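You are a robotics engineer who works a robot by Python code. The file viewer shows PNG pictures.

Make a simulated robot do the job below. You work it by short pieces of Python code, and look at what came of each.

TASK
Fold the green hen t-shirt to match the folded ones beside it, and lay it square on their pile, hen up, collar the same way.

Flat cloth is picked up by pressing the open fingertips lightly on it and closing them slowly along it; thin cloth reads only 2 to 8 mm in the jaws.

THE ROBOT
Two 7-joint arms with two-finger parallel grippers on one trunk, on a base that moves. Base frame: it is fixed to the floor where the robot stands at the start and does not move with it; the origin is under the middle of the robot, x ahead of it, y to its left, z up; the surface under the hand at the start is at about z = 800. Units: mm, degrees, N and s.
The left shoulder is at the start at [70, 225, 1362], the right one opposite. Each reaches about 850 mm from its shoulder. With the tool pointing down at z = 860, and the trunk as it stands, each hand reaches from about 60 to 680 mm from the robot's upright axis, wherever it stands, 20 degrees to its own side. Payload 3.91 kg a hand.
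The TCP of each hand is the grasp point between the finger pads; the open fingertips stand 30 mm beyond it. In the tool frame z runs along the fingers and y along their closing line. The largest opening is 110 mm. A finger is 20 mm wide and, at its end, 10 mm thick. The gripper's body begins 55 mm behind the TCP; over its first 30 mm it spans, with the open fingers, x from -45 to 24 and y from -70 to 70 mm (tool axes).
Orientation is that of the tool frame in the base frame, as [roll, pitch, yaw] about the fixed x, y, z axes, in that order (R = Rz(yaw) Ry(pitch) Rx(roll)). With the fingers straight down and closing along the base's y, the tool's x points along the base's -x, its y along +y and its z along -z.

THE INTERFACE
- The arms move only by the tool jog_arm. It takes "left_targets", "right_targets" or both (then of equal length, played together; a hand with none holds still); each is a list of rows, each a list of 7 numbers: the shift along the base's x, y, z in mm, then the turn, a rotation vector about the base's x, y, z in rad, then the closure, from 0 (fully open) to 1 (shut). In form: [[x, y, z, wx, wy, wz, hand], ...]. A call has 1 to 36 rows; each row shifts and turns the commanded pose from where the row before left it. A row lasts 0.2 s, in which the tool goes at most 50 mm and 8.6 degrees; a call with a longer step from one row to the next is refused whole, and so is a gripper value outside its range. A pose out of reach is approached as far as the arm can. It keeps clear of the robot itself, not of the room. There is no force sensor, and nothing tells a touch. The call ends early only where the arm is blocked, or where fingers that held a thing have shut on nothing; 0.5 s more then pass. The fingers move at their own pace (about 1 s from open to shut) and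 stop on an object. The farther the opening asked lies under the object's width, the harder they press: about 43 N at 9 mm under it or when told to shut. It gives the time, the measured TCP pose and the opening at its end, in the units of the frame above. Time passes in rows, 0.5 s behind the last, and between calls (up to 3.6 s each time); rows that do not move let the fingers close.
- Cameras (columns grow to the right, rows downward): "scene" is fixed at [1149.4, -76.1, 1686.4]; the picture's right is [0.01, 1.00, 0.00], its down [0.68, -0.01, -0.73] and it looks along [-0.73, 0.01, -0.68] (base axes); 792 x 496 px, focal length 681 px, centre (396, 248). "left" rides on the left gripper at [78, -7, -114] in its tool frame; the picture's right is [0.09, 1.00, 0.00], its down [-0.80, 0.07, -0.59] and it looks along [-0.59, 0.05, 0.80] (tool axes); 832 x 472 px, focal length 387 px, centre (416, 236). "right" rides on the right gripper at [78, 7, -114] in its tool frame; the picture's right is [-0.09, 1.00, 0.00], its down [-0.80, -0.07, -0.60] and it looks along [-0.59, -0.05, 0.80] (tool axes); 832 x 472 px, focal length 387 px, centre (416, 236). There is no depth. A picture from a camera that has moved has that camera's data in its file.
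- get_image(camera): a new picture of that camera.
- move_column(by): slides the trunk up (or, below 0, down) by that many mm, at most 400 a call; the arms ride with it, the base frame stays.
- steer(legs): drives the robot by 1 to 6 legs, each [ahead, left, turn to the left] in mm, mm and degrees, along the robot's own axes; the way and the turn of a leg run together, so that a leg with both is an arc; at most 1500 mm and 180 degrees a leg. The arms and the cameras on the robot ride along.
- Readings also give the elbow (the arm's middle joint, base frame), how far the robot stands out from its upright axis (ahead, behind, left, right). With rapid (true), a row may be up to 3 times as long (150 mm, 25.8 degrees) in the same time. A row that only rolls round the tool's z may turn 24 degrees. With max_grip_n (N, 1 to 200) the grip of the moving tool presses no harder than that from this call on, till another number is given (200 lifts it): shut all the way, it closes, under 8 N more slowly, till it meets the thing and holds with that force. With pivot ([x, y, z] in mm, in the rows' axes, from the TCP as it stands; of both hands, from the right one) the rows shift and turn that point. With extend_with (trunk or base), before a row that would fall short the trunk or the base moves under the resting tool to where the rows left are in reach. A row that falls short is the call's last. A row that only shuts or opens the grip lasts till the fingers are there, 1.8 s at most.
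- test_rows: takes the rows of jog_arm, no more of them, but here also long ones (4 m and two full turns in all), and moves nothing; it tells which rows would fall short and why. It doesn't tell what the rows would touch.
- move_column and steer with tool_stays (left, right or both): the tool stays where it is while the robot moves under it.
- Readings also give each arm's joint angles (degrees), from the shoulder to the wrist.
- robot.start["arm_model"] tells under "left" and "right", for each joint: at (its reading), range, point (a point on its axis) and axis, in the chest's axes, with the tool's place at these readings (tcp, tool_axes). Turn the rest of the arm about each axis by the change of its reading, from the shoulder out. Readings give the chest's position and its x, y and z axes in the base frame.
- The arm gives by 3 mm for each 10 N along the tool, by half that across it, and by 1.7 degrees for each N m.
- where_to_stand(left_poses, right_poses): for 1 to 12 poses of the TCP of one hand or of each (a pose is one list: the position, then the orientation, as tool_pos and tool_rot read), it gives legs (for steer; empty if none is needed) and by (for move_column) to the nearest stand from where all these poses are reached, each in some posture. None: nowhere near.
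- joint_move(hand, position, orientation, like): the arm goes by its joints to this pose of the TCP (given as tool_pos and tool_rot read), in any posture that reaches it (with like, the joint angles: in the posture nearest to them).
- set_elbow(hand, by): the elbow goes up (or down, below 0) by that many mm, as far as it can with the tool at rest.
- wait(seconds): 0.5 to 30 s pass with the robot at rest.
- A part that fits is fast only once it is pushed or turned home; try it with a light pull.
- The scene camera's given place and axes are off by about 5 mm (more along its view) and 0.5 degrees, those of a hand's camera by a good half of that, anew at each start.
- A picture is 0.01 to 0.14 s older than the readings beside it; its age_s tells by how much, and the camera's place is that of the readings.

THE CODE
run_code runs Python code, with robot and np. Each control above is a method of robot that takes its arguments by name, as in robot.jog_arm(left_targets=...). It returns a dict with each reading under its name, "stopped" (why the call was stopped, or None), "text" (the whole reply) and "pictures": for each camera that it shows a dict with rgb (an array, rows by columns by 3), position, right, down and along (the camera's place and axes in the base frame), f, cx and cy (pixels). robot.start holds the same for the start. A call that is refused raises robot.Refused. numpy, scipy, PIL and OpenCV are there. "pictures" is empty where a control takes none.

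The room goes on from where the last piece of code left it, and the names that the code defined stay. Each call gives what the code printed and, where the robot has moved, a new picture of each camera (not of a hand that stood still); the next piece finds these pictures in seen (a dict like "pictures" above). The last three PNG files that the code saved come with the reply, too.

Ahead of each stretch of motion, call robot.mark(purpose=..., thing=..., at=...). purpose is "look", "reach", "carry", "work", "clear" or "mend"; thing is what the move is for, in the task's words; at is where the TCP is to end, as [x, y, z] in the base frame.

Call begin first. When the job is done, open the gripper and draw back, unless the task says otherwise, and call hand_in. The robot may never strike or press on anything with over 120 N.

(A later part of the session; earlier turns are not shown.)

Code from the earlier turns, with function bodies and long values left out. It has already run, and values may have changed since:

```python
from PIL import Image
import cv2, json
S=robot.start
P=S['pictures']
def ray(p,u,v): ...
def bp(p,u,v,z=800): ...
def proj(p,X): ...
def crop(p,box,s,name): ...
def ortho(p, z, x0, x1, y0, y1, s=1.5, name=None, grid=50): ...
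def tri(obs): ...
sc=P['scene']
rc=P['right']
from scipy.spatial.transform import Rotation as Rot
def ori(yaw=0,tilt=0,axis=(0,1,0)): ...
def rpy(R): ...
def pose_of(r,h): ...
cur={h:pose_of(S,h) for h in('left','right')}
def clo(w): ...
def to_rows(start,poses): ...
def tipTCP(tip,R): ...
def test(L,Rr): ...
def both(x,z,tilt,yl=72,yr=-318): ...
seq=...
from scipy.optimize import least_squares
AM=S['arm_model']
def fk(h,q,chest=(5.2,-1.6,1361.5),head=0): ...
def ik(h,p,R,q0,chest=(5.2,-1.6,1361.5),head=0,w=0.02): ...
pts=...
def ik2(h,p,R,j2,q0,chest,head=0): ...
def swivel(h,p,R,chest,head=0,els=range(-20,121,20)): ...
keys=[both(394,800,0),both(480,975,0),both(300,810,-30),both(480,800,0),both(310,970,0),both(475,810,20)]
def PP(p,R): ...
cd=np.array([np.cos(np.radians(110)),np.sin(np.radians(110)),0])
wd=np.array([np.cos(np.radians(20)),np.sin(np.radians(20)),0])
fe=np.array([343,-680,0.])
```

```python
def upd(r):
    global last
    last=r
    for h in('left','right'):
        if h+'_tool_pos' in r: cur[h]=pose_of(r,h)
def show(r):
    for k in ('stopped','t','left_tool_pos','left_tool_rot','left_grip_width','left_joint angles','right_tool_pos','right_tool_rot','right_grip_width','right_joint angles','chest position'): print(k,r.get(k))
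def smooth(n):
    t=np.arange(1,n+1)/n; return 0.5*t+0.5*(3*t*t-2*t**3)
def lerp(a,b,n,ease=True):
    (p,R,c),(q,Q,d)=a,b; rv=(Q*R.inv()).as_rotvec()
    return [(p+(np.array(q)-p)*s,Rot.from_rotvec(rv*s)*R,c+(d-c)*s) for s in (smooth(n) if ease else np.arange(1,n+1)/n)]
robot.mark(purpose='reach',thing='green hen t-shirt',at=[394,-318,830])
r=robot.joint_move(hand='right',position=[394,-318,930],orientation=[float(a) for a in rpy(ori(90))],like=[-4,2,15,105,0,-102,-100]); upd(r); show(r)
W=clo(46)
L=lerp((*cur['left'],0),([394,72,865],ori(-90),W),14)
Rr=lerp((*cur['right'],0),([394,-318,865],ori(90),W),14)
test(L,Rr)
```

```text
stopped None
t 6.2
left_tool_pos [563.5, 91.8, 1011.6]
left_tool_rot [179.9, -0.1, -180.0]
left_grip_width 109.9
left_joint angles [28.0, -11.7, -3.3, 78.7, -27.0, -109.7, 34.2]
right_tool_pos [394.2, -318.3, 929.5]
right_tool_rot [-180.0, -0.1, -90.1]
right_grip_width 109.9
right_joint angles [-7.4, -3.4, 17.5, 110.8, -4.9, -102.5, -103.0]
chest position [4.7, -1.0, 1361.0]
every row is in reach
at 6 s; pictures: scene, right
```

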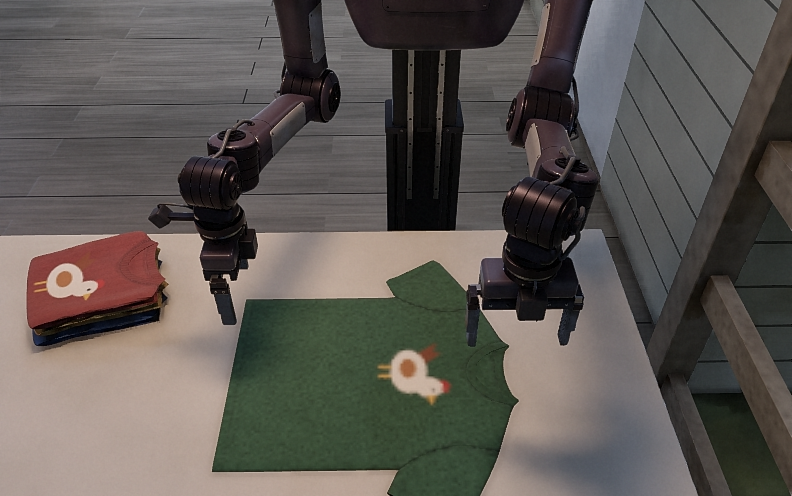

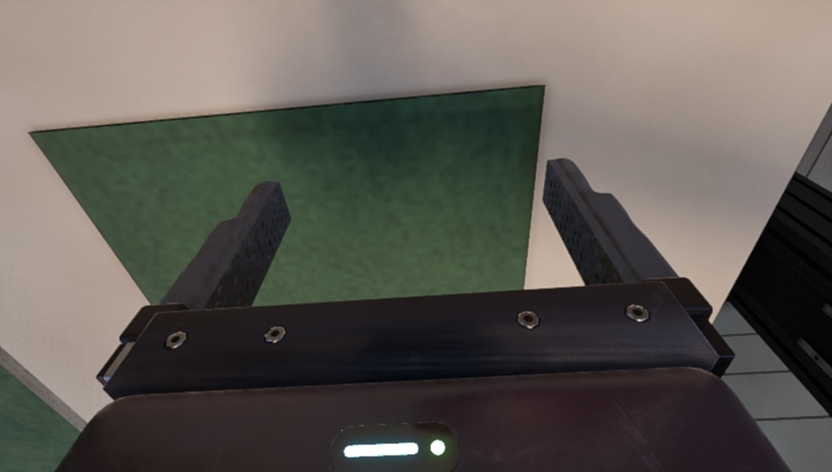

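```python
r1=seen['right']
for z in (798,800,802): print(z,bp(r1,545,86,z).round(1),bp(r1,28,132,z).round(1))
print(tri([(r1,28,132),(rc,371,253),(sc,213,471)]), tri([(r1,545,86),(sc,246.5,299)]))
robot.mark(purpose='reach',thing='green hen t-shirt',at=[394,72,830])
r=robot.jog_arm(left_targets=to_rows(cur['left'],L),right_targets=to_rows(cur['right'],Rr)); upd(r); show(r)
```

```text
798 [ 314.3 -322.3  798. ] [ 650.5 -322.6  798. ]
800 [ 314.9 -322.9  800. ] [ 648.3 -323.2  800. ]
802 [ 315.5 -323.5  802. ] [ 646.2 -323.8  802. ]
(array([ 649.89074952, -328.67958506,  798.98971621]), [array([-6.8, -8.6]), array([2.4, 0.4]), array([ 1.7, -1.5])]) (array([ 320.42952486, -328.74111099,  805.1812444 ]), [array([-6.1, -6.9]), array([ 2.2, -2.2])])
stopped stopped in row 1 (left hand): the arm was blocked (arm near the robot's body); the commanded pose is now the measured one
t 6.8
left_tool_pos [563.7, 92.1, 1011.8]
left_tool_rot [179.9, -0.2, -180.0]
left_grip_width 107.1
left_joint angles [28.1, -11.7, -3.3, 78.7, -27.0, -109.8, 34.1]
right_tool_pos [394.2, -317.9, 929.7]
right_tool_rot [-180.0, -0.1, -90.1]
right_grip_width 107.1
right_joint angles [-7.4, -3.4, 17.5, 110.8, -4.9, -102.6, -103.0]
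chest position [4.7, -1.0, 1361.0]
at 7 s; pictures: scene, right, left
```

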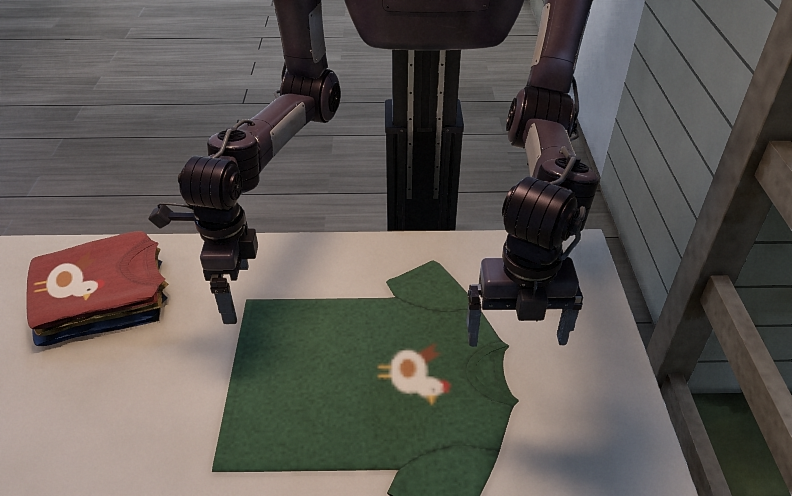

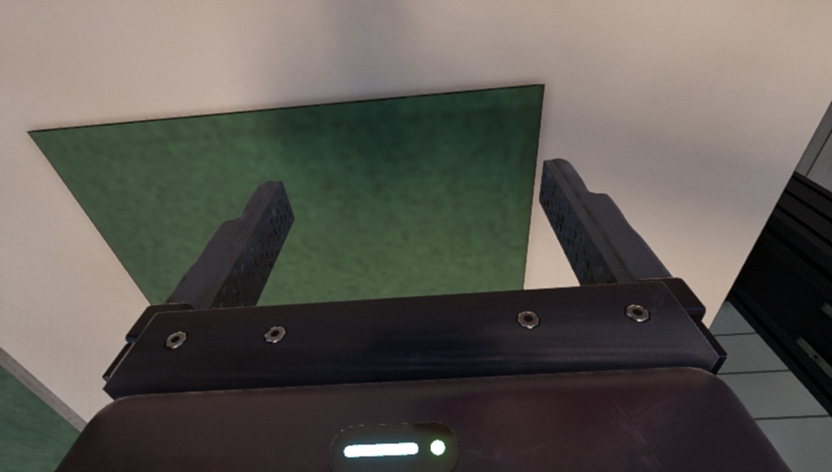

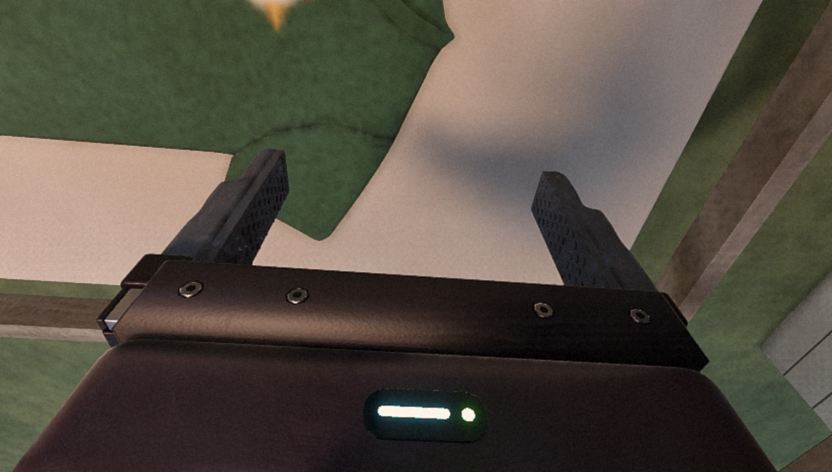

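```python
robot.mark(purpose='reach',thing='green hen t-shirt',at=[394,72,830])
r=robot.joint_move(hand='left',position=[394,72,930],orientation=[float(a) for a in rpy(ori(-90))],like=[-2,5,-30,105,5,-102,-65]); upd(r); show(r)
def fingers(p,pose,w):
    P_,R=pose; out={}
    for sx in (10,-10):
        for sy in (1,-1):
            out[(sx,sy)]=proj(p,P_+R.apply([sx,sy*w/2,30]))
    return out
def mark_img(p,pts,box,s,name):
    im=np.array(Image.fromarray(p['rgb']).crop(box).resize(((box[2]-box[0])*s,(box[3]-box[1])*s),Image.BICUBIC))
    im=(255*(im/255.)**0.6).astype('u1')
    for u,v in pts: cv2.circle(im,(int((u-box[0])*s),int((v-box[1])*s)),2,(255,0,0),-1)
    Image.fromarray(im).save(name)
mark_img(rc,fingers(rc,pose_of(S,'right'),109.9).values(),(230,140,600,250),4,'f1.png')
mark_img(P['left'],fingers(P['left'],pose_of(S,'left'),109.9).values(),(230,140,600,250),4,'f2.png')
print(fingers(rc,pose_of(S,'right'),109.9)); print(fingers(P['left'],pose_of(S,'left'),109.9))
pts=list(fingers(sc,pose_of(S,'right'),109.9).values())+list(fingers(sc,pose_of(S,'left'),109.9).values())
mark_img(sc,pts,(200,150,600,360),4,'f3.png'); print(pts)
```

```text
Traceback (most recent call last):
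  File "code9", line 3, in <module>
    r=robot.joint_move(hand='left',position=[394,72,930],orientation=[float(a) for a in rpy(ori(-90))],like=[-2,5,-30,105,5,-102,-65]); upd(r); show(r)
Refused: it found no way there; nothing moved
at 7 s; pictures: scene
```

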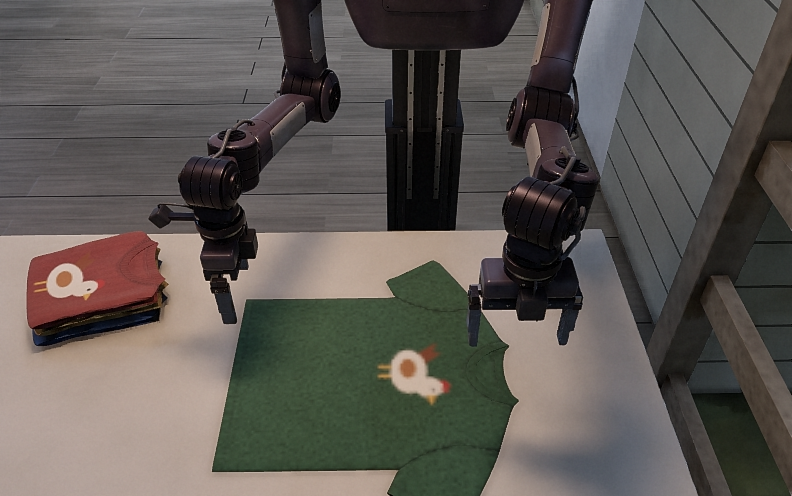

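```python
def bez(pts,n,ease=True):
    out=[]
    for s in (smooth(n) if ease else np.arange(1,n+1)/n):
        q=[np.array(p,float) for p in pts]
        while len(q)>1: q=[a+(b-a)*s for a,b in zip(q[:-1],q[1:])]
        out.append(q[0])
    return out
L=lerp((*cur['left'],0.03),([394,72,865],ori(-90),W),14)
B=bez([cur['left'][0],[560,175,990],[400,130,950],[394,72,865]],14)
L=[(b,l[1],l[2]) for b,l in zip(B,L)]
Rr=lerp((*cur['right'],0.03),([394,-313,865],ori(90),W),14)
test(L,Rr)
r=robot.jog_arm(left_targets=to_rows(cur['left'],L),right_targets=to_rows(cur['right'],Rr)); upd(r); show(r)
def fingers(p,pose,w):
    P_,R=pose; out={}
    for sx in (10,-10):
        for sy in (1,-1):
            out[(sx,sy)]=proj(p,P_+R.apply([sx,sy*w/2,30]))
    return out
def mark_img(p,pts,box,s,name):
    im=np.array(Image.fromarray(p['rgb']).crop(box).resize(((box[2]-box[0])*s,(box[3]-box[1])*s),Image.BICUBIC))
    im=(255*(im/255.)**0.6).astype('u1')
    for u,v in pts: cv2.circle(im,(int((u-box[0])*s),int((v-box[1])*s)),2,(255,0,0),-1)
    Image.fromarray(im).save(name)
mark_img(rc,fingers(rc,pose_of(S,'right'),109.9).values(),(230,140,600,250),4,'f1.png')
mark_img(P['left'],fingers(P['left'],pose_of(S,'left'),109.9).values(),(230,140,600,250),4,'f2.png')
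print(fingers(rc,pose_of(S,'right'),109.9)); print(fingers(P['left'],pose_of(S,'left'),109.9))
pts=list(fingers(sc,pose_of(S,'right'),109.9).values())+list(fingers(sc,pose_of(S,'left'),109.9).values())
mark_img(sc,pts,(200,150,600,360),4,'f3.png'); print(pts)
```

```text
every row is in reach
stopped stopped in row 1 (left hand): the arm was blocked (arm near the robot's body); the commanded pose is now the measured one
t 7.4
left_tool_pos [564.0, 92.4, 1012.2]
left_tool_rot [179.8, -0.3, -179.9]
left_grip_width 103.9
left_joint angles [28.2, -11.7, -3.3, 78.6, -26.9, -109.9, 34.1]
right_tool_pos [394.3, -317.5, 930.0]
right_tool_rot [179.9, -0.1, -90.1]
right_grip_width 103.9
right_joint angles [-7.3, -3.4, 17.5, 110.8, -4.9, -102.7, -102.9]
chest position [4.7, -1.0, 1361.0]
{(10, 1): array([550.61146651, 149.20912601]), (10, -1): array([280.34020414, 171.11498406]), (-10, 1): array([545.07845846, 192.79015983]), (-10, -1): array([293.66848825, 211.73732388])}
{(10, 1): array([550.72052611, 170.71040398]), (10, -1): array([279.34504466, 148.85735358]), (-10, 1): array([537.40809881, 211.49579427]), (-10, -1): array([285.02808529, 192.66123357])}
[array([313.84809001, 175.42877321]), array([236.75916176, 175.79134463]), array([312.70444117, 184.00881268]), array([234.43598375, 184.38255975]), array([557.08083028, 330.95028546]), array([475.58473551, 331.66009701]), array([559.86689516, 342.55374678]), array([477.04931049, 343.28679585])]
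at 7 s; pictures: scene, right, left, f1.png, f2.png, f3.png
```

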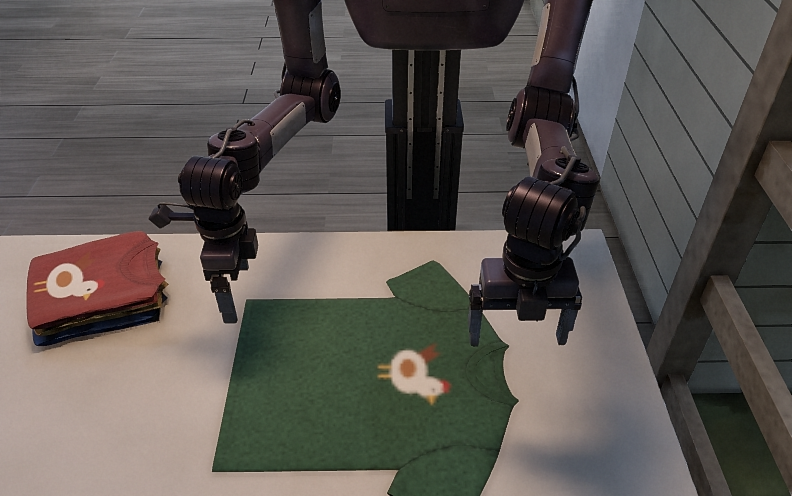

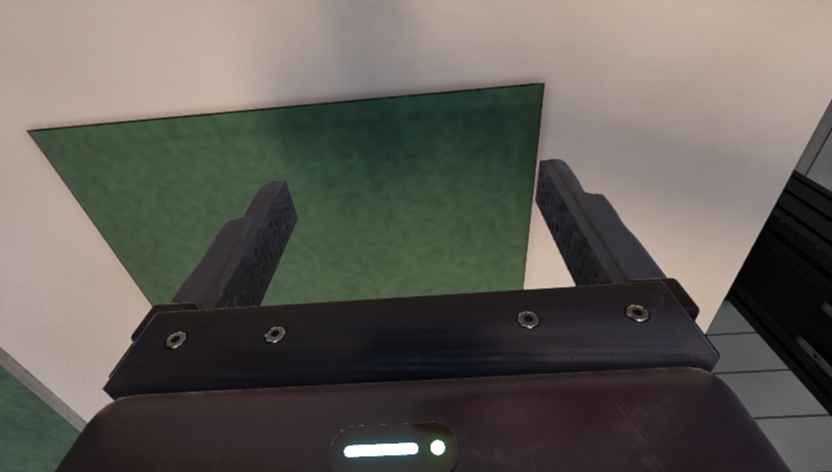

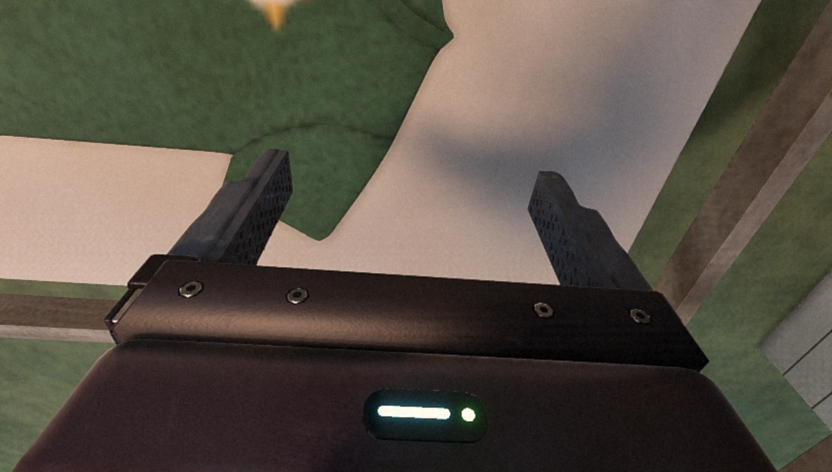

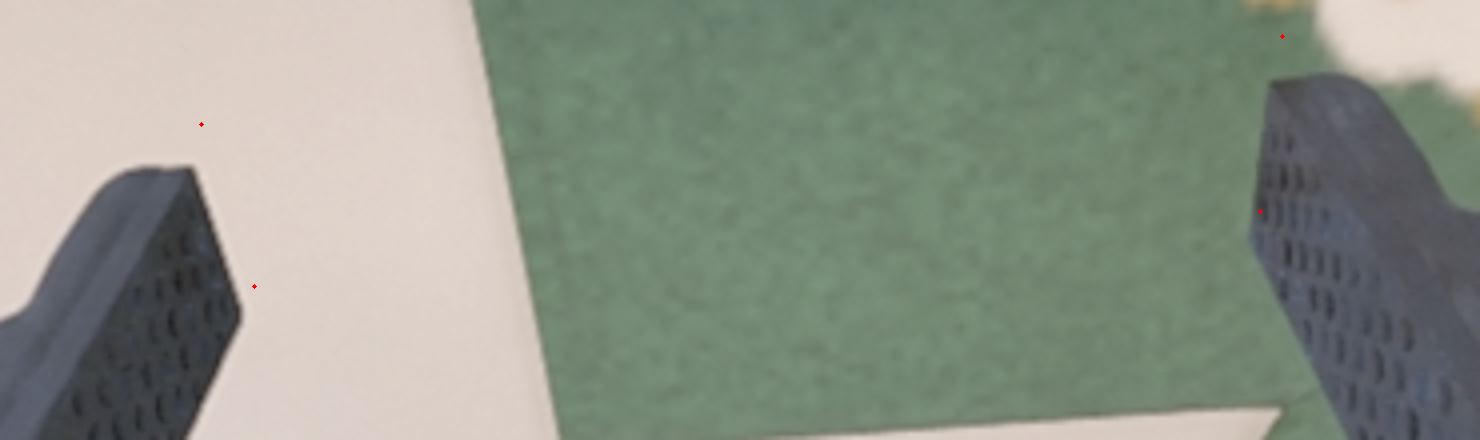

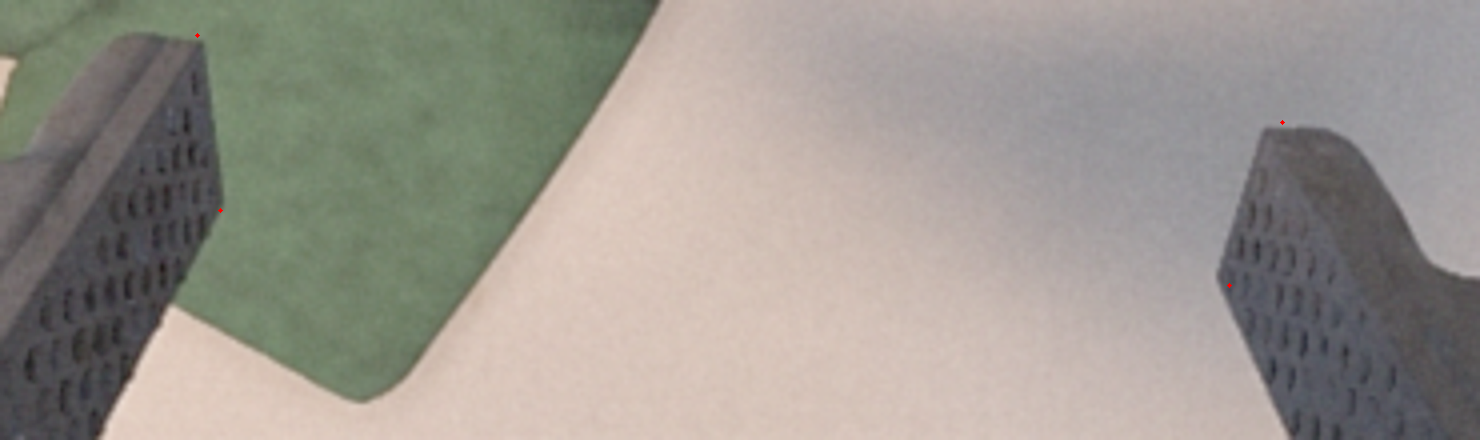

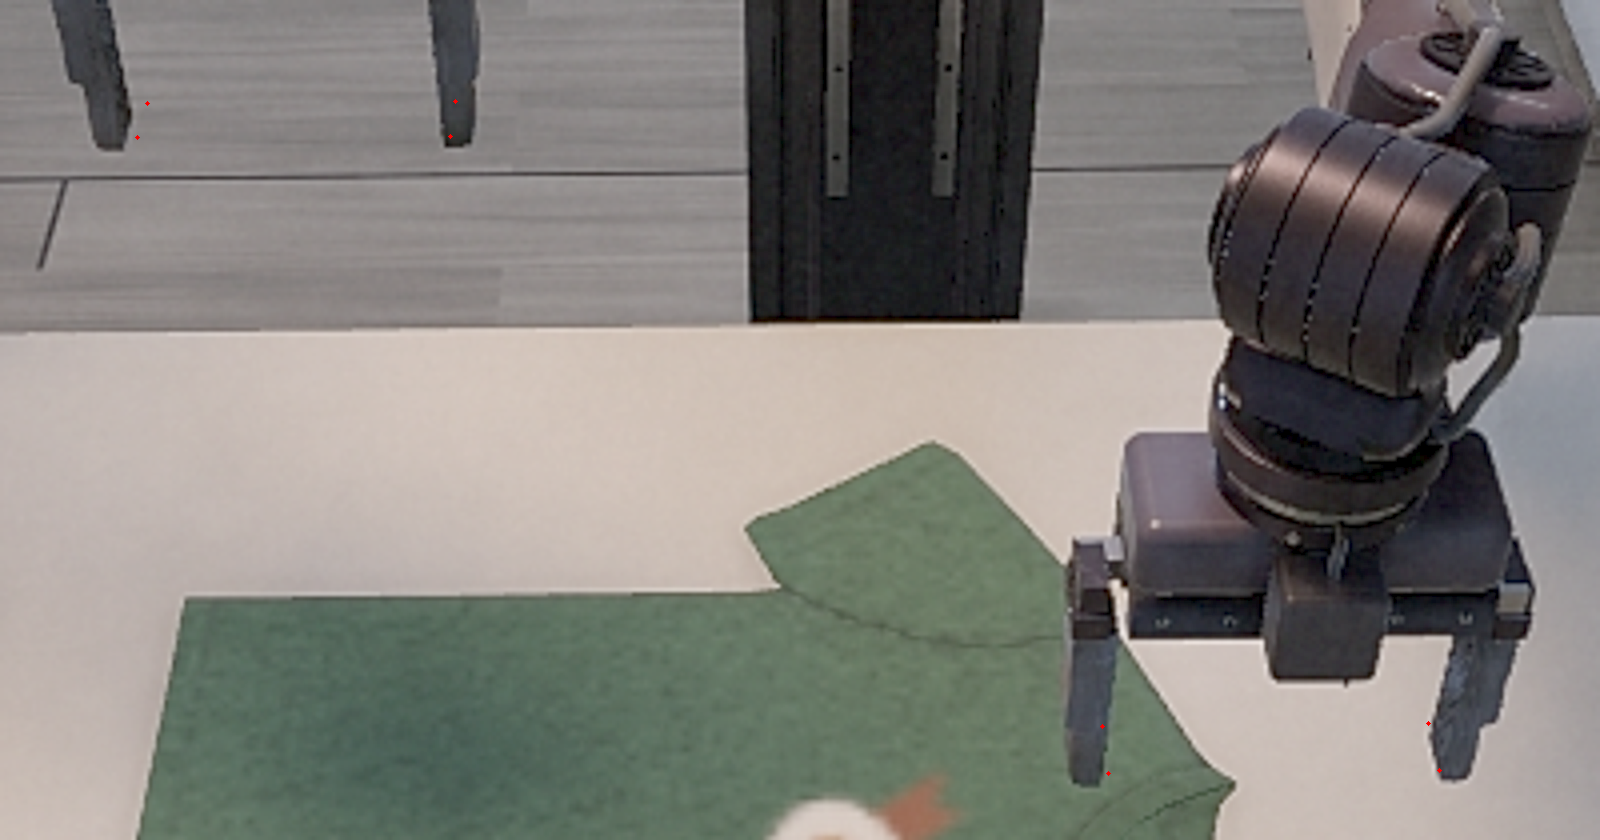

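```python
print(last['text'])
for h in ('left','right'):
  for d in ([0,0,0],[0,-5,0],[0,-20,0],[0,5,0],[0,20,0],[5,0,0],[-20,0,0],[0,0,10],[0,0,-20]):
    r=robot.test_rows(**{h+'_targets':[[*d,0,0,0,0.05]]}); print(h,d,r['text'])
```

```text
t: 7.4
left_tool_pos: [564.0, 92.4, 1012.2]
left_tool_rot: [179.8, -0.3, -179.9]
left_grip_width: 103.9
left_joint angles: [28.2, -11.7, -3.3, 78.6, -26.9, -109.9, 34.1]
left_elbow: [226.0, 163.0, 1112.0]
right_tool_pos: [394.3, -317.5, 930.0]
right_tool_rot: [179.9, -0.1, -90.1]
right_grip_width: 103.9
right_joint angles: [-7.3, -3.4, 17.5, 110.8, -4.9, -102.7, -102.9]
right_elbow: [51.0, -213.0, 1061.0]
left joints allow a turn about the tool's z of: [230.0, -200.0]
right joints allow a turn about the tool's z of: [80.0, -80.0]
trunk travel left (down, up): [-856.0, 84.0]
robot x, y, heading: [-0.6, -0.6, -0.1]
stands out: [620.0, 260.0, 290.0, 420.0]
chest position: [4.7, -1.0, 1361.0]
chest axes: [[1.0, 0.0, -0.0034], [0.0, 1.0, 0.0007], [0.0034, -0.0007, 1.0]]
stopped in row 1 (left hand): the arm was blocked (arm near the robot's body); the commanded pose is now the measured one
left [0, 0, 0] every row is in reach
left [0, -5, 0] every row is in reach
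left [0, -20, 0] every row is in reach
left [0, 5, 0] every row is in reach
left [0, 20, 0] every row is in reach
left [5, 0, 0] every row is in reach
left [-20, 0, 0] every row is in reach
left [0, 0, 10] every row is in reach
left [0, 0, -20] every row is in reach
right [0, 0, 0] every row is in reach
right [0, -5, 0] every row is in reach
right [0, -20, 0] every row is in reach
right [0, 5, 0] every row is in reach
right [0, 20, 0] every row is in reach
right [5, 0, 0] every row is in reach
right [-20, 0, 0] every row is in reach
right [0, 0, 10] every row is in reach
right [0, 0, -20] every row is in reach
at 7 s; pictures: scene
```

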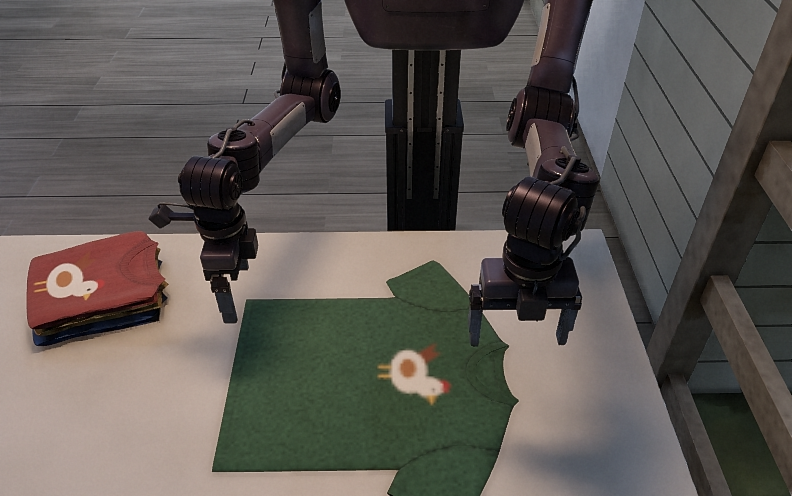

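```python
n=14
B=bez([cur['left'][0],[555,105,900],[420,90,900],[394,72,865]],n)
Lr=lerp((*cur['left'],0.06),([394,72,865],ori(-90),W),n-3,ease=False)
Ls=[cur['left'][1]]*3+[l[1] for l in Lr]
L=[(b,q,0.06+(W-0.06)*(i+1)/n) for i,(b,q) in enumerate(zip(B,Ls))]
Rr=lerp((*cur['right'],0.06),([394,-313,865],ori(90),W),n)
test(L,Rr)
r=robot.jog_arm(left_targets=to_rows(cur['left'],L),right_targets=to_rows(cur['right'],Rr)); upd(r); show(r)
```

```text
left hand would fall short: row 5, 6, 7, 8, 9, 10, 11, 12, 13, 14 (row 5: the arm would meet the robot's body; short by 20.0 mm and 8.0 degrees; another posture of the arm reaches the last pose; with extend_with the robot looks for a place from which the rows are in reach)
stopped None
t 9.5
left_tool_pos [531.5, 97.5, 943.3]
left_tool_rot [179.8, -0.2, 169.3]
left_grip_width 82.9
left_joint angles [19.9, -8.5, -5.1, 79.4, -32.1, -102.0, 28.6]
right_tool_pos [393.9, -316.6, 908.8]
right_tool_rot [-179.8, 0.1, -90.1]
right_grip_width 85.0
right_joint angles [-8.0, -3.6, 17.5, 108.1, -5.1, -99.1, -102.7]
chest position [4.4, -0.9, 1361.0]
at 10 s; pictures: scene, right, left
```

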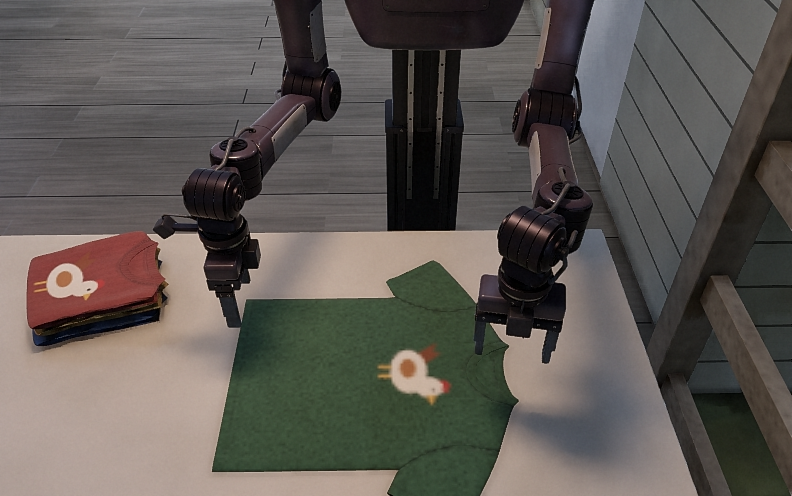

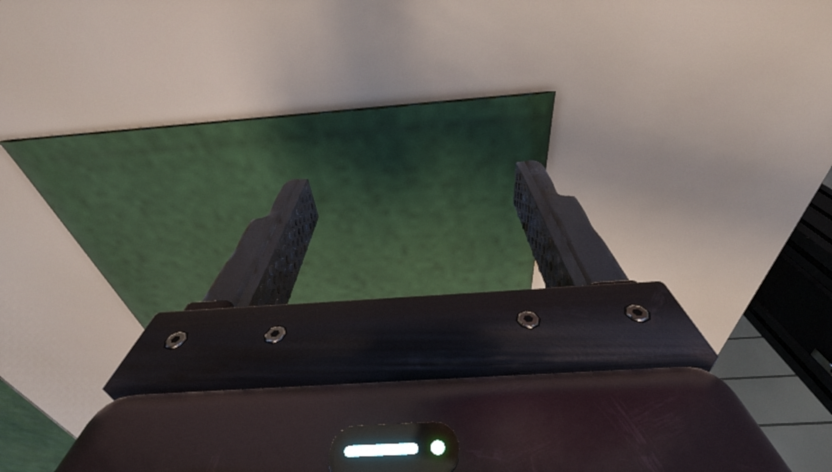

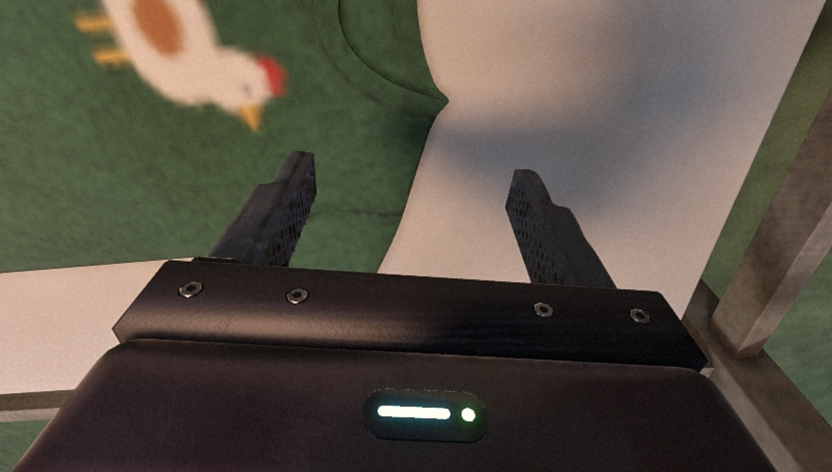

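```python
def tst(L=None,Rr=None):
    kw={}
    if L: kw['left_targets']=to_rows(cur['left'],L)
    if Rr: kw['right_targets']=to_rows(cur['right'],Rr)
    return robot.test_rows(**kw)['text']
p0,Rl=cur['left']
for nm,yaw in (('-90',-90),('+90',90)):
  for mid in ([500,90,880],[480,80,865],[500,60,865]):
    L=lerp((p0,Rl,.25),(mid,Rl,.35),3,False)+lerp((np.array(mid,float),Rl,.35),([394,72,865],ori(yaw),W),13,False)
    print(nm,mid,tst(L))
    if mid[0]==480:
        ex=[]
        for x,z,t in ((394,800,0),(480,975,0),(300,810,-30),(300,880,-10),(480,870,0),(480,800,0),(310,970,0),(475,810,15)):
            a=ori(yaw,t); ex.append((tipTCP([x,72,z],a),a,1))
        print('   later',tst(L+ex))
ex=[]
for x,z,t in ((394,800,0),(480,975,0),(300,810,-30),(300,880,-10),(480,870,0),(480,800,0),(310,970,0),(475,810,15)):
    a=ori(90,t); ex.append((tipTCP([x,-313,z],a),a,1))
print(tst(None,ex))
```

```text
-90 [500, 90, 880] every row is in reach
-90 [480, 80, 865] every row is in reach
   later left hand would fall short: row 24 (row 24: the arm would meet the robot's body; short by 21.0 mm and 1.0 degrees; another posture of the arm reaches the last pose; with extend_with the robot looks for a place from which the rows are in reach)
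-90 [500, 60, 865] every row is in reach
+90 [500, 90, 880] every row is in reach
+90 [480, 80, 865] every row is in reach
   later left hand would fall short: row 24 (row 24: the arm would meet the robot's body; short by 18.0 mm and 1.0 degrees; another posture of the arm reaches the last pose; with extend_with the robot looks for a place from which the rows are in reach)
+90 [500, 60, 865] every row is in reach
right hand would fall short: row 3, 4 (row 3: the arm would meet the robot's body; short by 146.0 mm and 17.0 degrees; another posture of the arm reaches the last pose; with extend_with the robot looks for a place from which the rows are in reach)
at 10 s; pictures: scene
```

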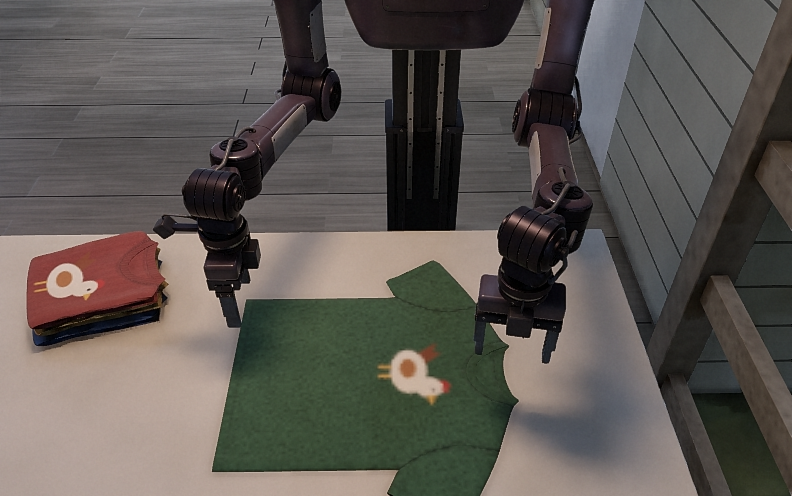

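```python
def go(L=None,Rr=None,**kw):
    t=tst(L,Rr)
    if 'every row is in reach' not in t:
        print('NOT RUN:',t); return None
    if L: kw['left_targets']=to_rows(cur['left'],L)
    if Rr: kw['right_targets']=to_rows(cur['right'],Rr)
    r=robot.jog_arm(**kw); upd(r); show(r); return r
L=lerp((p0,Rl,.25),([500,90,880],Rl,.35),3,False)+lerp((np.array([500,90,880.]),Rl,.35),([394,72,862],ori(-90),W),11,False)
Rr=lerp((*cur['right'],0.25),([392,-313,862],ori(90),W),14)
robot.mark(purpose='reach',thing='green hen t-shirt',at=[394,72,830])
r=go(L,Rr)
```

```text
stopped None
t 13.3
left_tool_pos [394.7, 72.5, 863.3]
left_tool_rot [-180.0, -0.1, 89.9]
left_grip_width 45.8
left_joint angles [1.5, -3.7, -11.0, 89.4, -67.8, -93.7, -11.3]
right_tool_pos [392.1, -312.6, 861.9]
right_tool_rot [179.8, -0.3, -90.0]
right_grip_width 45.1
right_joint angles [-9.0, -2.5, 16.0, 101.2, -5.2, -91.9, -100.9]
chest position [3.5, -0.8, 1360.3]
at 13 s; pictures: scene, right, left
```

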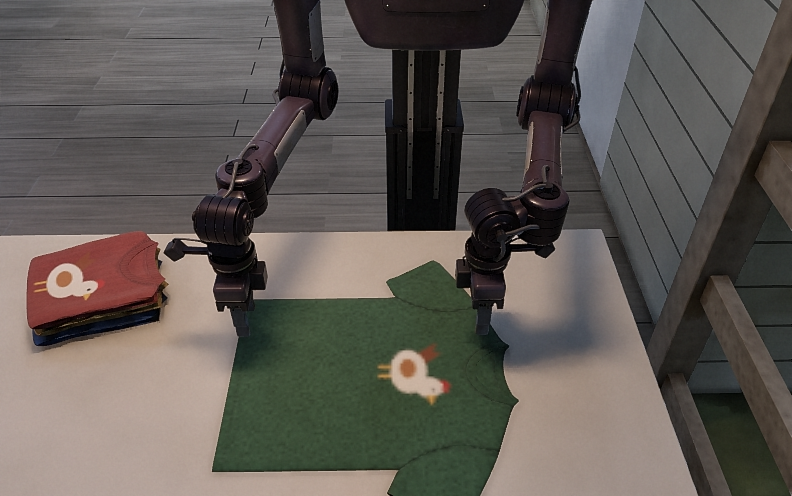

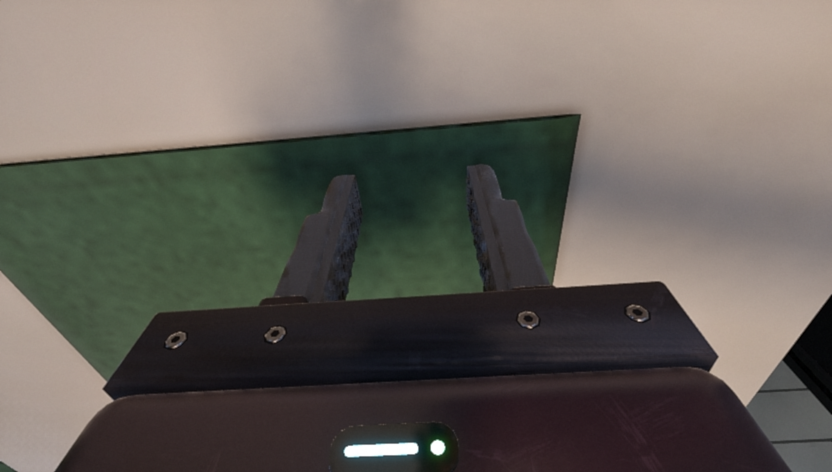

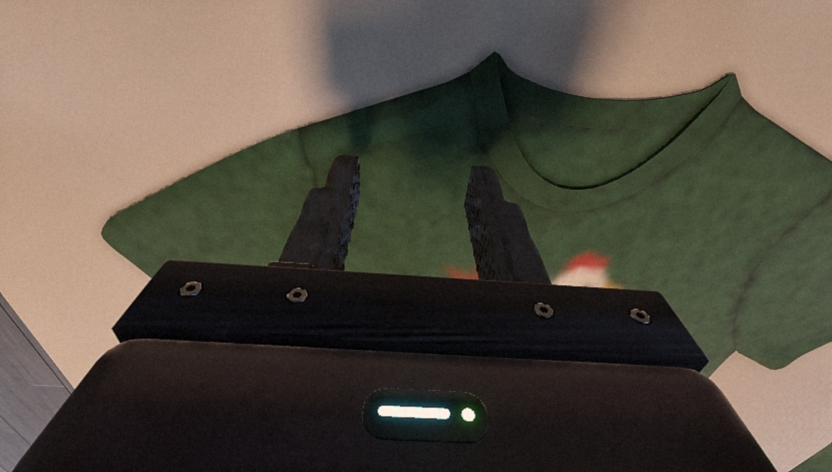

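```python
r3,l3=seen['right'],seen['left']; l0=P['left']
def corr(p,c):
    M=np.array([p['right'],p['down'],p['along']]).T
    M2=M@Rot.from_rotvec(np.radians(c[3:])).as_matrix()
    q=dict(p); q['position']=np.array(p['position'])+M@c[:3]; q['right'],q['down'],q['along']=M2.T; return q
feat={'hn':[('s',sc,246.5,299.3),('r',r1,545,86),('r',r3,580.5,114.5)],
'hf':[('s',sc,213,471),('r',rc,371,253),('r',r1,28,132)],
'cn':[('s',sc,508.7,346),('r',rc,749,68),('l',l3,496,52)],
'cf':[('s',sc,518.5,401),('r',rc,712,159),('l',l0,456,38),('l',l3,735,73)],
'pf':[('s',sc,398,469.5),('r',rc,550,242),('l',l0,233,155),('l',l3,737,351)]}
def fp(h,sx,sy): 
    a,R=pose_of(S,h); return a+R.apply([sx,sy*55,30])
known=[('r',rc,fp('right',9.3,1),547.5,160.5),('r',rc,fp('right',9.3,-1),278,181.8),('r',rc,fp('right',-9.3,1),542.8,200),('r',rc,fp('right',-9.3,-1),290.5,219.5),
('l',l0,fp('left',9.3,1),546,172.3),('l',l0,fp('left',9.3,-1),280.8,150.5),('l',l0,fp('left',-9.3,1),534.3,209),('l',l0,fp('left',-9.3,-1),285.7,190),
('s',sc,fp('right',-9.3,-1),231.5,187.5),('s',sc,fp('right',-9.3,1),311.3,186.8),('s',sc,fp('left',-9.3,-1),475.8,346.3),('s',sc,fp('left',-9.3,1),560,344.8)]
names=list(feat)
def res(x):
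    C={'s':x[:6],'r':x[6:12],'l':x[12:18]}; o=[]
    for i,n_ in enumerate(names):
        X=[x[19+2*i],x[20+2*i],x[18]]
        for k,p,u,v in feat[n_]: o+=list(proj(corr(p,C[k]),X)-[u,v])
    for k,p,X,u,v in known: o+=list(proj(corr(p,C[k]),X)-[u,v])
    o+=list(x[:3]/6)+list(x[3:6]/.5)+list(x[6:9]/3)+list(x[9:12]/.3)+list(x[12:15]/3)+list(x[15:18]/.3)
    return np.array(o)
x0=np.r_[np.zeros(18),800,np.concatenate([bp(sc,*feat[n_][0][2:])[:2] for n_ in names])]
s=least_squares(res,x0); x=s.x
CC={'scene':x[:6],'right':x[6:12],'left':x[12:18]}
print({k:v.round(2) for k,v in CC.items()},'z',x[18]); print(dict(zip(names,x[19:].reshape(-1,2).round(1)))); print(s.fun.round(1))
def cam(k,src=None): return corr((src or seen)[k],CC[k])
ortho(cam('left'),x[18],200,700,-100,200,2.5,'o.png')
```

```text
{'scene': array([-4.3 , -1.79,  5.29,  0.13,  0.41,  0.17]), 'right': array([ 0.18, -3.62, -0.38,  0.06,  0.29,  0.14]), 'left': array([ 0.33,  1.25, -3.37,  0.19,  0.08,  0.1 ])} z 799.3500719711777
{'hn': array([ 313.5, -326.9]), 'hf': array([ 643.6, -327.3]), 'cn': array([426.1, 120.6]), 'cf': array([534.2, 121.1]), 'pf': array([647.5, -66.5])}
[ 1.1  0.2 -0.3 -0.7  0.2  0.2  0.8 -0.6  0.6  0.1 -0.3 -0.5 -0.3  0.4 -0.6  0.  -0.1 -0.3 -0.1  0.2  0.8  0.3 -0.4 -0.6  0.3  0.1  0.2  0.9  0.5  0.2  0.3
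 -0.3 -0.3  0.7 -0.2 -0.2  0.3  0.4 -0.4  0.1  0.3 -0.2 -0.  -0.6  0.1  0.3 -0.1 -0.   0.2  0.7 -0.1 -0.5 -1.  -0.4  0.3 -0.2 -0.8  0.2 -0.7 -0.3  0.9  0.3
  0.8  0.3  0.1 -1.2 -0.1  0.2  1.   0.5  0.1  0.4 -1.1  0.6  0.3  0.3]
at 13 s; pictures: o.png
```

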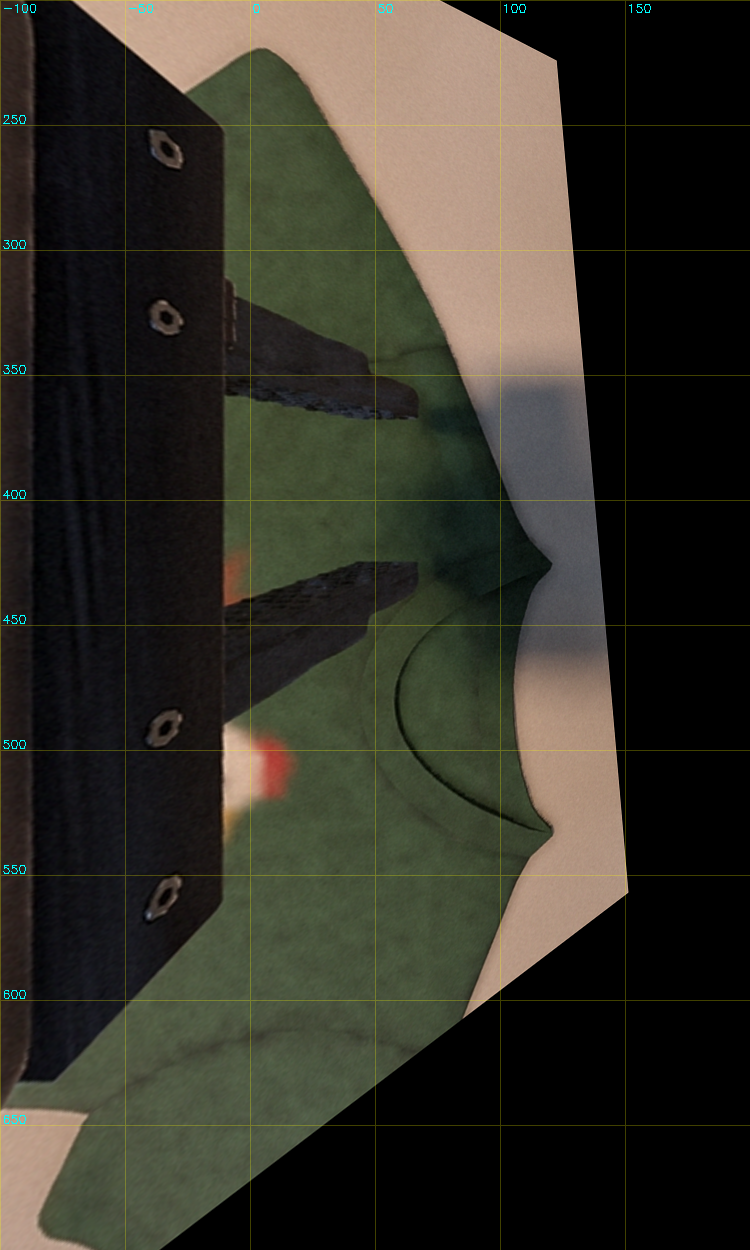

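```python
YL,YR=76,-313
def pr(x,z,t,c=1,yl=None,yr=None,dxl=1):
    a,b=ori(-90,t),ori(90,t)
    return (tipTCP([x+dxl,YL if yl is None else yl,z],a),a,c),(tipTCP([x,YR if yr is None else yr,z],b),b,c)
def poly(way,step=25):
    # way: list of (x,z,tilt); dense rows
    out=[]
    for a,b in zip(way[:-1],way[1:]):
        a,b=np.array(a,float),np.array(b,float)
        n=int(np.ceil(max(np.linalg.norm((b-a)[:2])/step,abs(b[2]-a[2])/7,1)))
        out+=[tuple(a+(b-a)*(i+1)/n) for i in range(n)]
    return out
for xn,t in ((330,-25),(330,-15),(350,-25),(350,-15),(370,-25),(330,0)):
    w=[(388,799,0)]+poly([(388,799,0),(420,880,0),(xn+190,968,-5),(xn+150,945,-10),(xn+20,815,t),(xn,808,t),(xn-20,850,t),(xn+60,880,0)],40)
    q=[pr(*a) for a in w]
    print(xn,t,len(q),tst([a[0] for a in q],[a[1] for a in q]))
```

```text
330 -25 22 right hand would fall short: row 21, 22 (row 21: the arm would meet the robot's body; short by 17.0 mm and 4.0 degrees; another posture of the arm reaches the last pose; with extend_with the robot looks for a place from which the rows are in reach)
330 -15 21 right hand would fall short: row 19 (row 19: the arm would meet the robot's body; short by 9.0 mm and 1.0 degrees; another posture of the arm reaches the last pose; with extend_with the robot looks for a place from which the rows are in reach)
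350 -25 22 every row is in reach
350 -15 21 right hand would fall short: row 20, 21 (row 20: the arm would meet the robot's body; short by 19.0 mm and 3.0 degrees; another posture of the arm reaches the last pose; with extend_with the robot looks for a place from which the rows are in reach)
370 -25 23 every row is in reach
330 0 21 every row is in reach
at 13 s; pictures: scene
```

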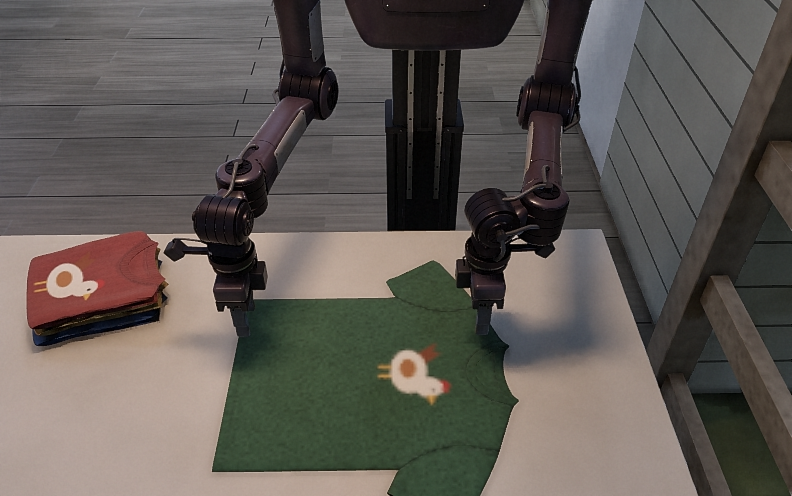

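```python
cmd={h:cur[h] for h in cur}; cl={'left':W,'right':W}
def tst(L=None,Rr=None):
    kw={}
    if L: kw['left_targets']=to_rows(cmd['left'],L)
    if Rr: kw['right_targets']=to_rows(cmd['right'],Rr)
    return robot.test_rows(**kw)['text']
def go(L=None,Rr=None,check=True,**kw):
    if check:
        t=tst(L,Rr)
        if 'every row is in reach' not in t:
            print('NOT RUN:',t); return None
    if L: kw['left_targets']=to_rows(cmd['left'],L)
    if Rr: kw['right_targets']=to_rows(cmd['right'],Rr)
    r=robot.jog_arm(**kw); upd(r); show(r)
    tail=r['text'].split('\n')[-1]
    if not tail.startswith('chest'): print(tail)
    for h,X in (('left',L),('right',Rr)):
        if X:
            cmd[h]=(np.array(X[-1][0],float),X[-1][1]); cl[h]=X[-1][2]
            e=cur[h][0]-cmd[h][0]; print(h,'meas-cmd',e.round(1))
            if r['stopped'] or np.linalg.norm(e)>9: cmd[h]=cur[h]; print('cmd reset')
    return r
a,b=pr(388,798.5,0,W)
robot.mark(purpose='reach',thing='green hen t-shirt',at=[388,-313,828])
r=go(lerp((*cmd['left'],W),a,4),lerp((*cmd['right'],W),b,4))
```

```text
stopped None
t 14.5
left_tool_pos [389.2, 75.6, 832.0]
left_tool_rot [179.8, 0.5, 89.9]
left_grip_width 45.8
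left_joint angles [3.5, 4.5, -19.4, 85.6, -62.9, -83.4, -8.1]
right_tool_pos [388.5, -313.0, 831.8]
right_tool_rot [-179.7, 0.2, -90.0]
right_grip_width 44.8
right_joint angles [-9.2, -2.7, 16.6, 96.5, -5.9, -86.6, -101.0]
chest position [2.0, -0.6, 1360.6]
left meas-cmd [ 0.2 -0.4  3.5]
right meas-cmd [0.5 0.  3.3]
at 14 s; pictures: scene, right, left
```

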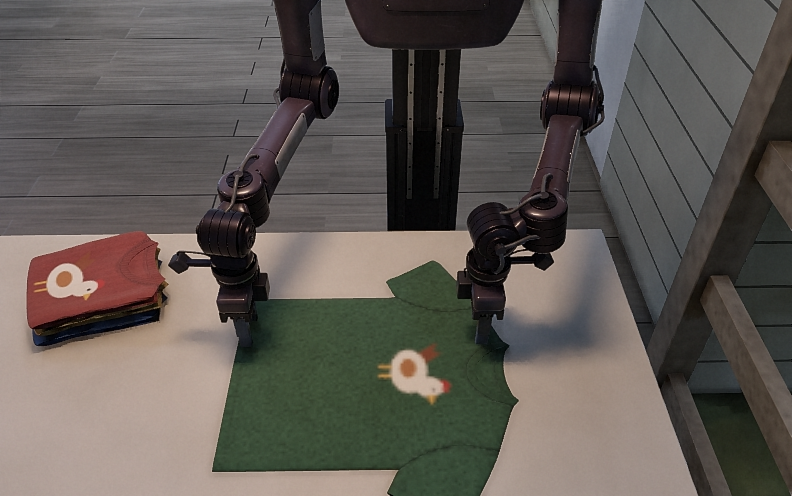

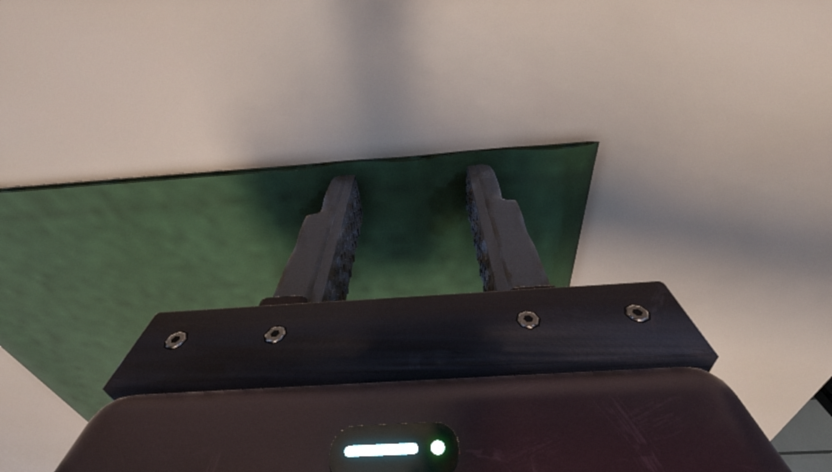

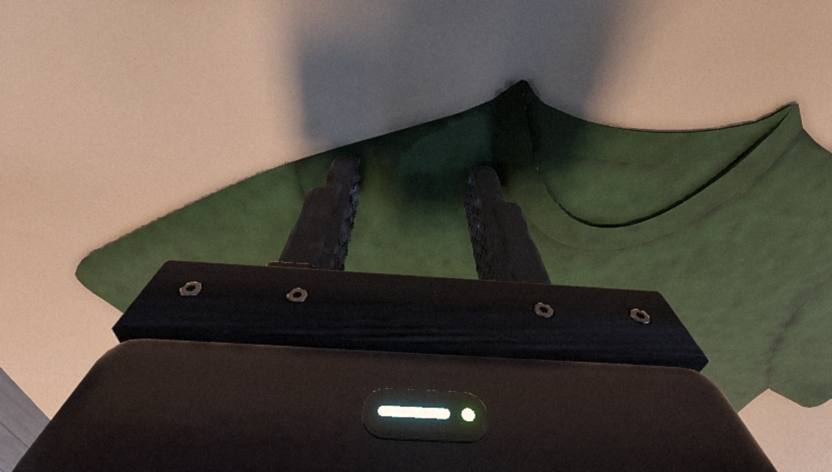

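```python
def closing(ws,hands=('left','right')):
    X={h:[(cmd[h][0],cmd[h][1],clo(w)) for w in ws] if h in hands else None for h in ('left','right')}
    return go(X['left'],X['right'],check=False)
robot.mark(purpose='work',thing='green hen t-shirt',at=[388,-313,830])
r=closing([39,32,25,18,11,0])
```

```text
stopped None
t 21.8
left_tool_pos [389.8, 75.9, 832.2]
left_tool_rot [180.0, 0.4, 89.9]
left_grip_width 3.8
left_joint angles [3.7, 4.1, -19.0, 85.3, -63.2, -83.9, -8.2]
right_tool_pos [388.8, -312.8, 831.9]
right_tool_rot [-179.9, -0.2, -89.8]
right_grip_width 3.8
right_joint angles [-9.2, -2.2, 16.1, 96.4, -5.8, -86.8, -100.6]
chest position [1.9, -0.1, 1360.4]
left meas-cmd [ 0.8 -0.1  3.7]
right meas-cmd [0.8 0.2 3.4]
at 22 s; pictures: scene, right, left
```

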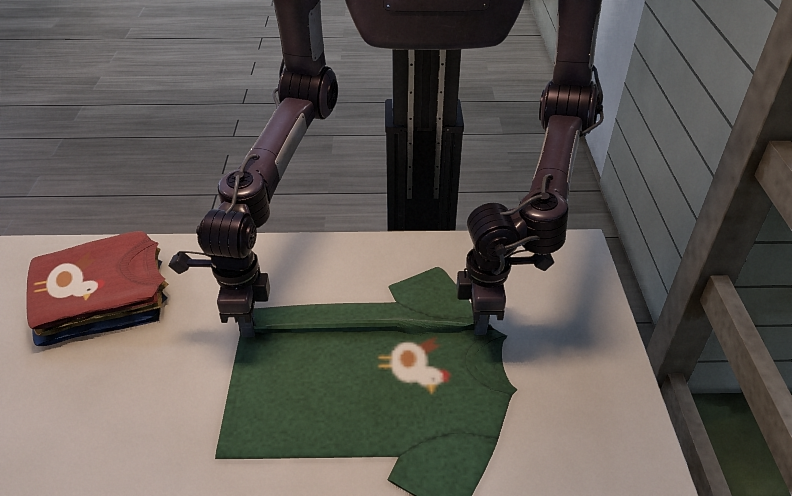

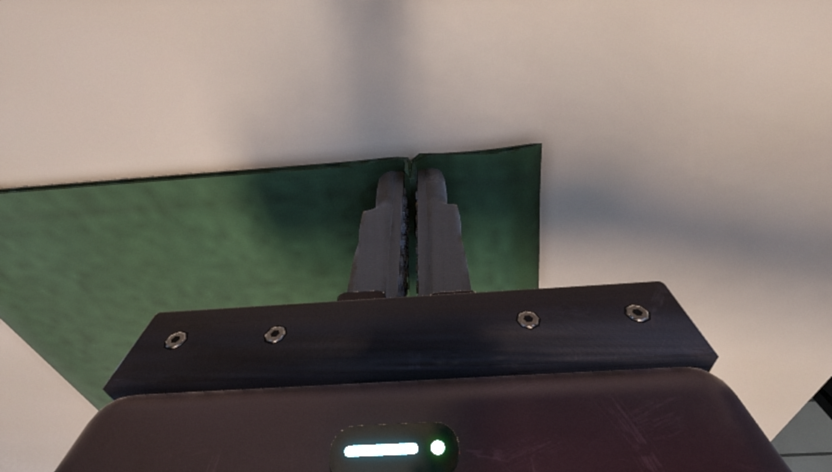

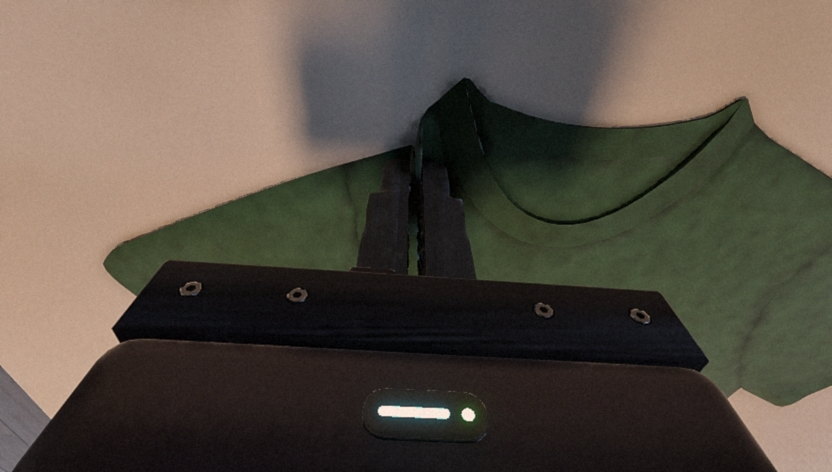

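```python
YL,YR=77,-314
w=bez([(388,799,0),(400,890,0),(470,960,-3),(525,970,-5)],10)
q=[pr(*a) for a in w]
robot.mark(purpose='work',thing='green hen t-shirt',at=[522,-314,1000])
r=go([a[0] for a in q],[a[1] for a in q])
```

```text
stopped None
t 25.5
left_tool_pos [523.2, 76.5, 999.9]
left_tool_rot [175.2, 0.1, 89.9]
left_grip_width 3.8
left_joint angles [17.3, -6.8, -14.8, 92.2, -11.6, -106.0, -63.0]
right_tool_pos [522.7, -314.4, 1000.1]
right_tool_rot [-175.0, -0.1, -89.8]
right_grip_width 3.8
right_joint angles [15.6, 0.8, 14.1, 96.3, -6.5, -106.6, -98.0]
chest position [5.2, -1.1, 1361.3]
left meas-cmd [-0.2 -0.5  0. ]
right meas-cmd [ 0.3 -0.4  0.2]
at 25 s; pictures: scene, right, left
```

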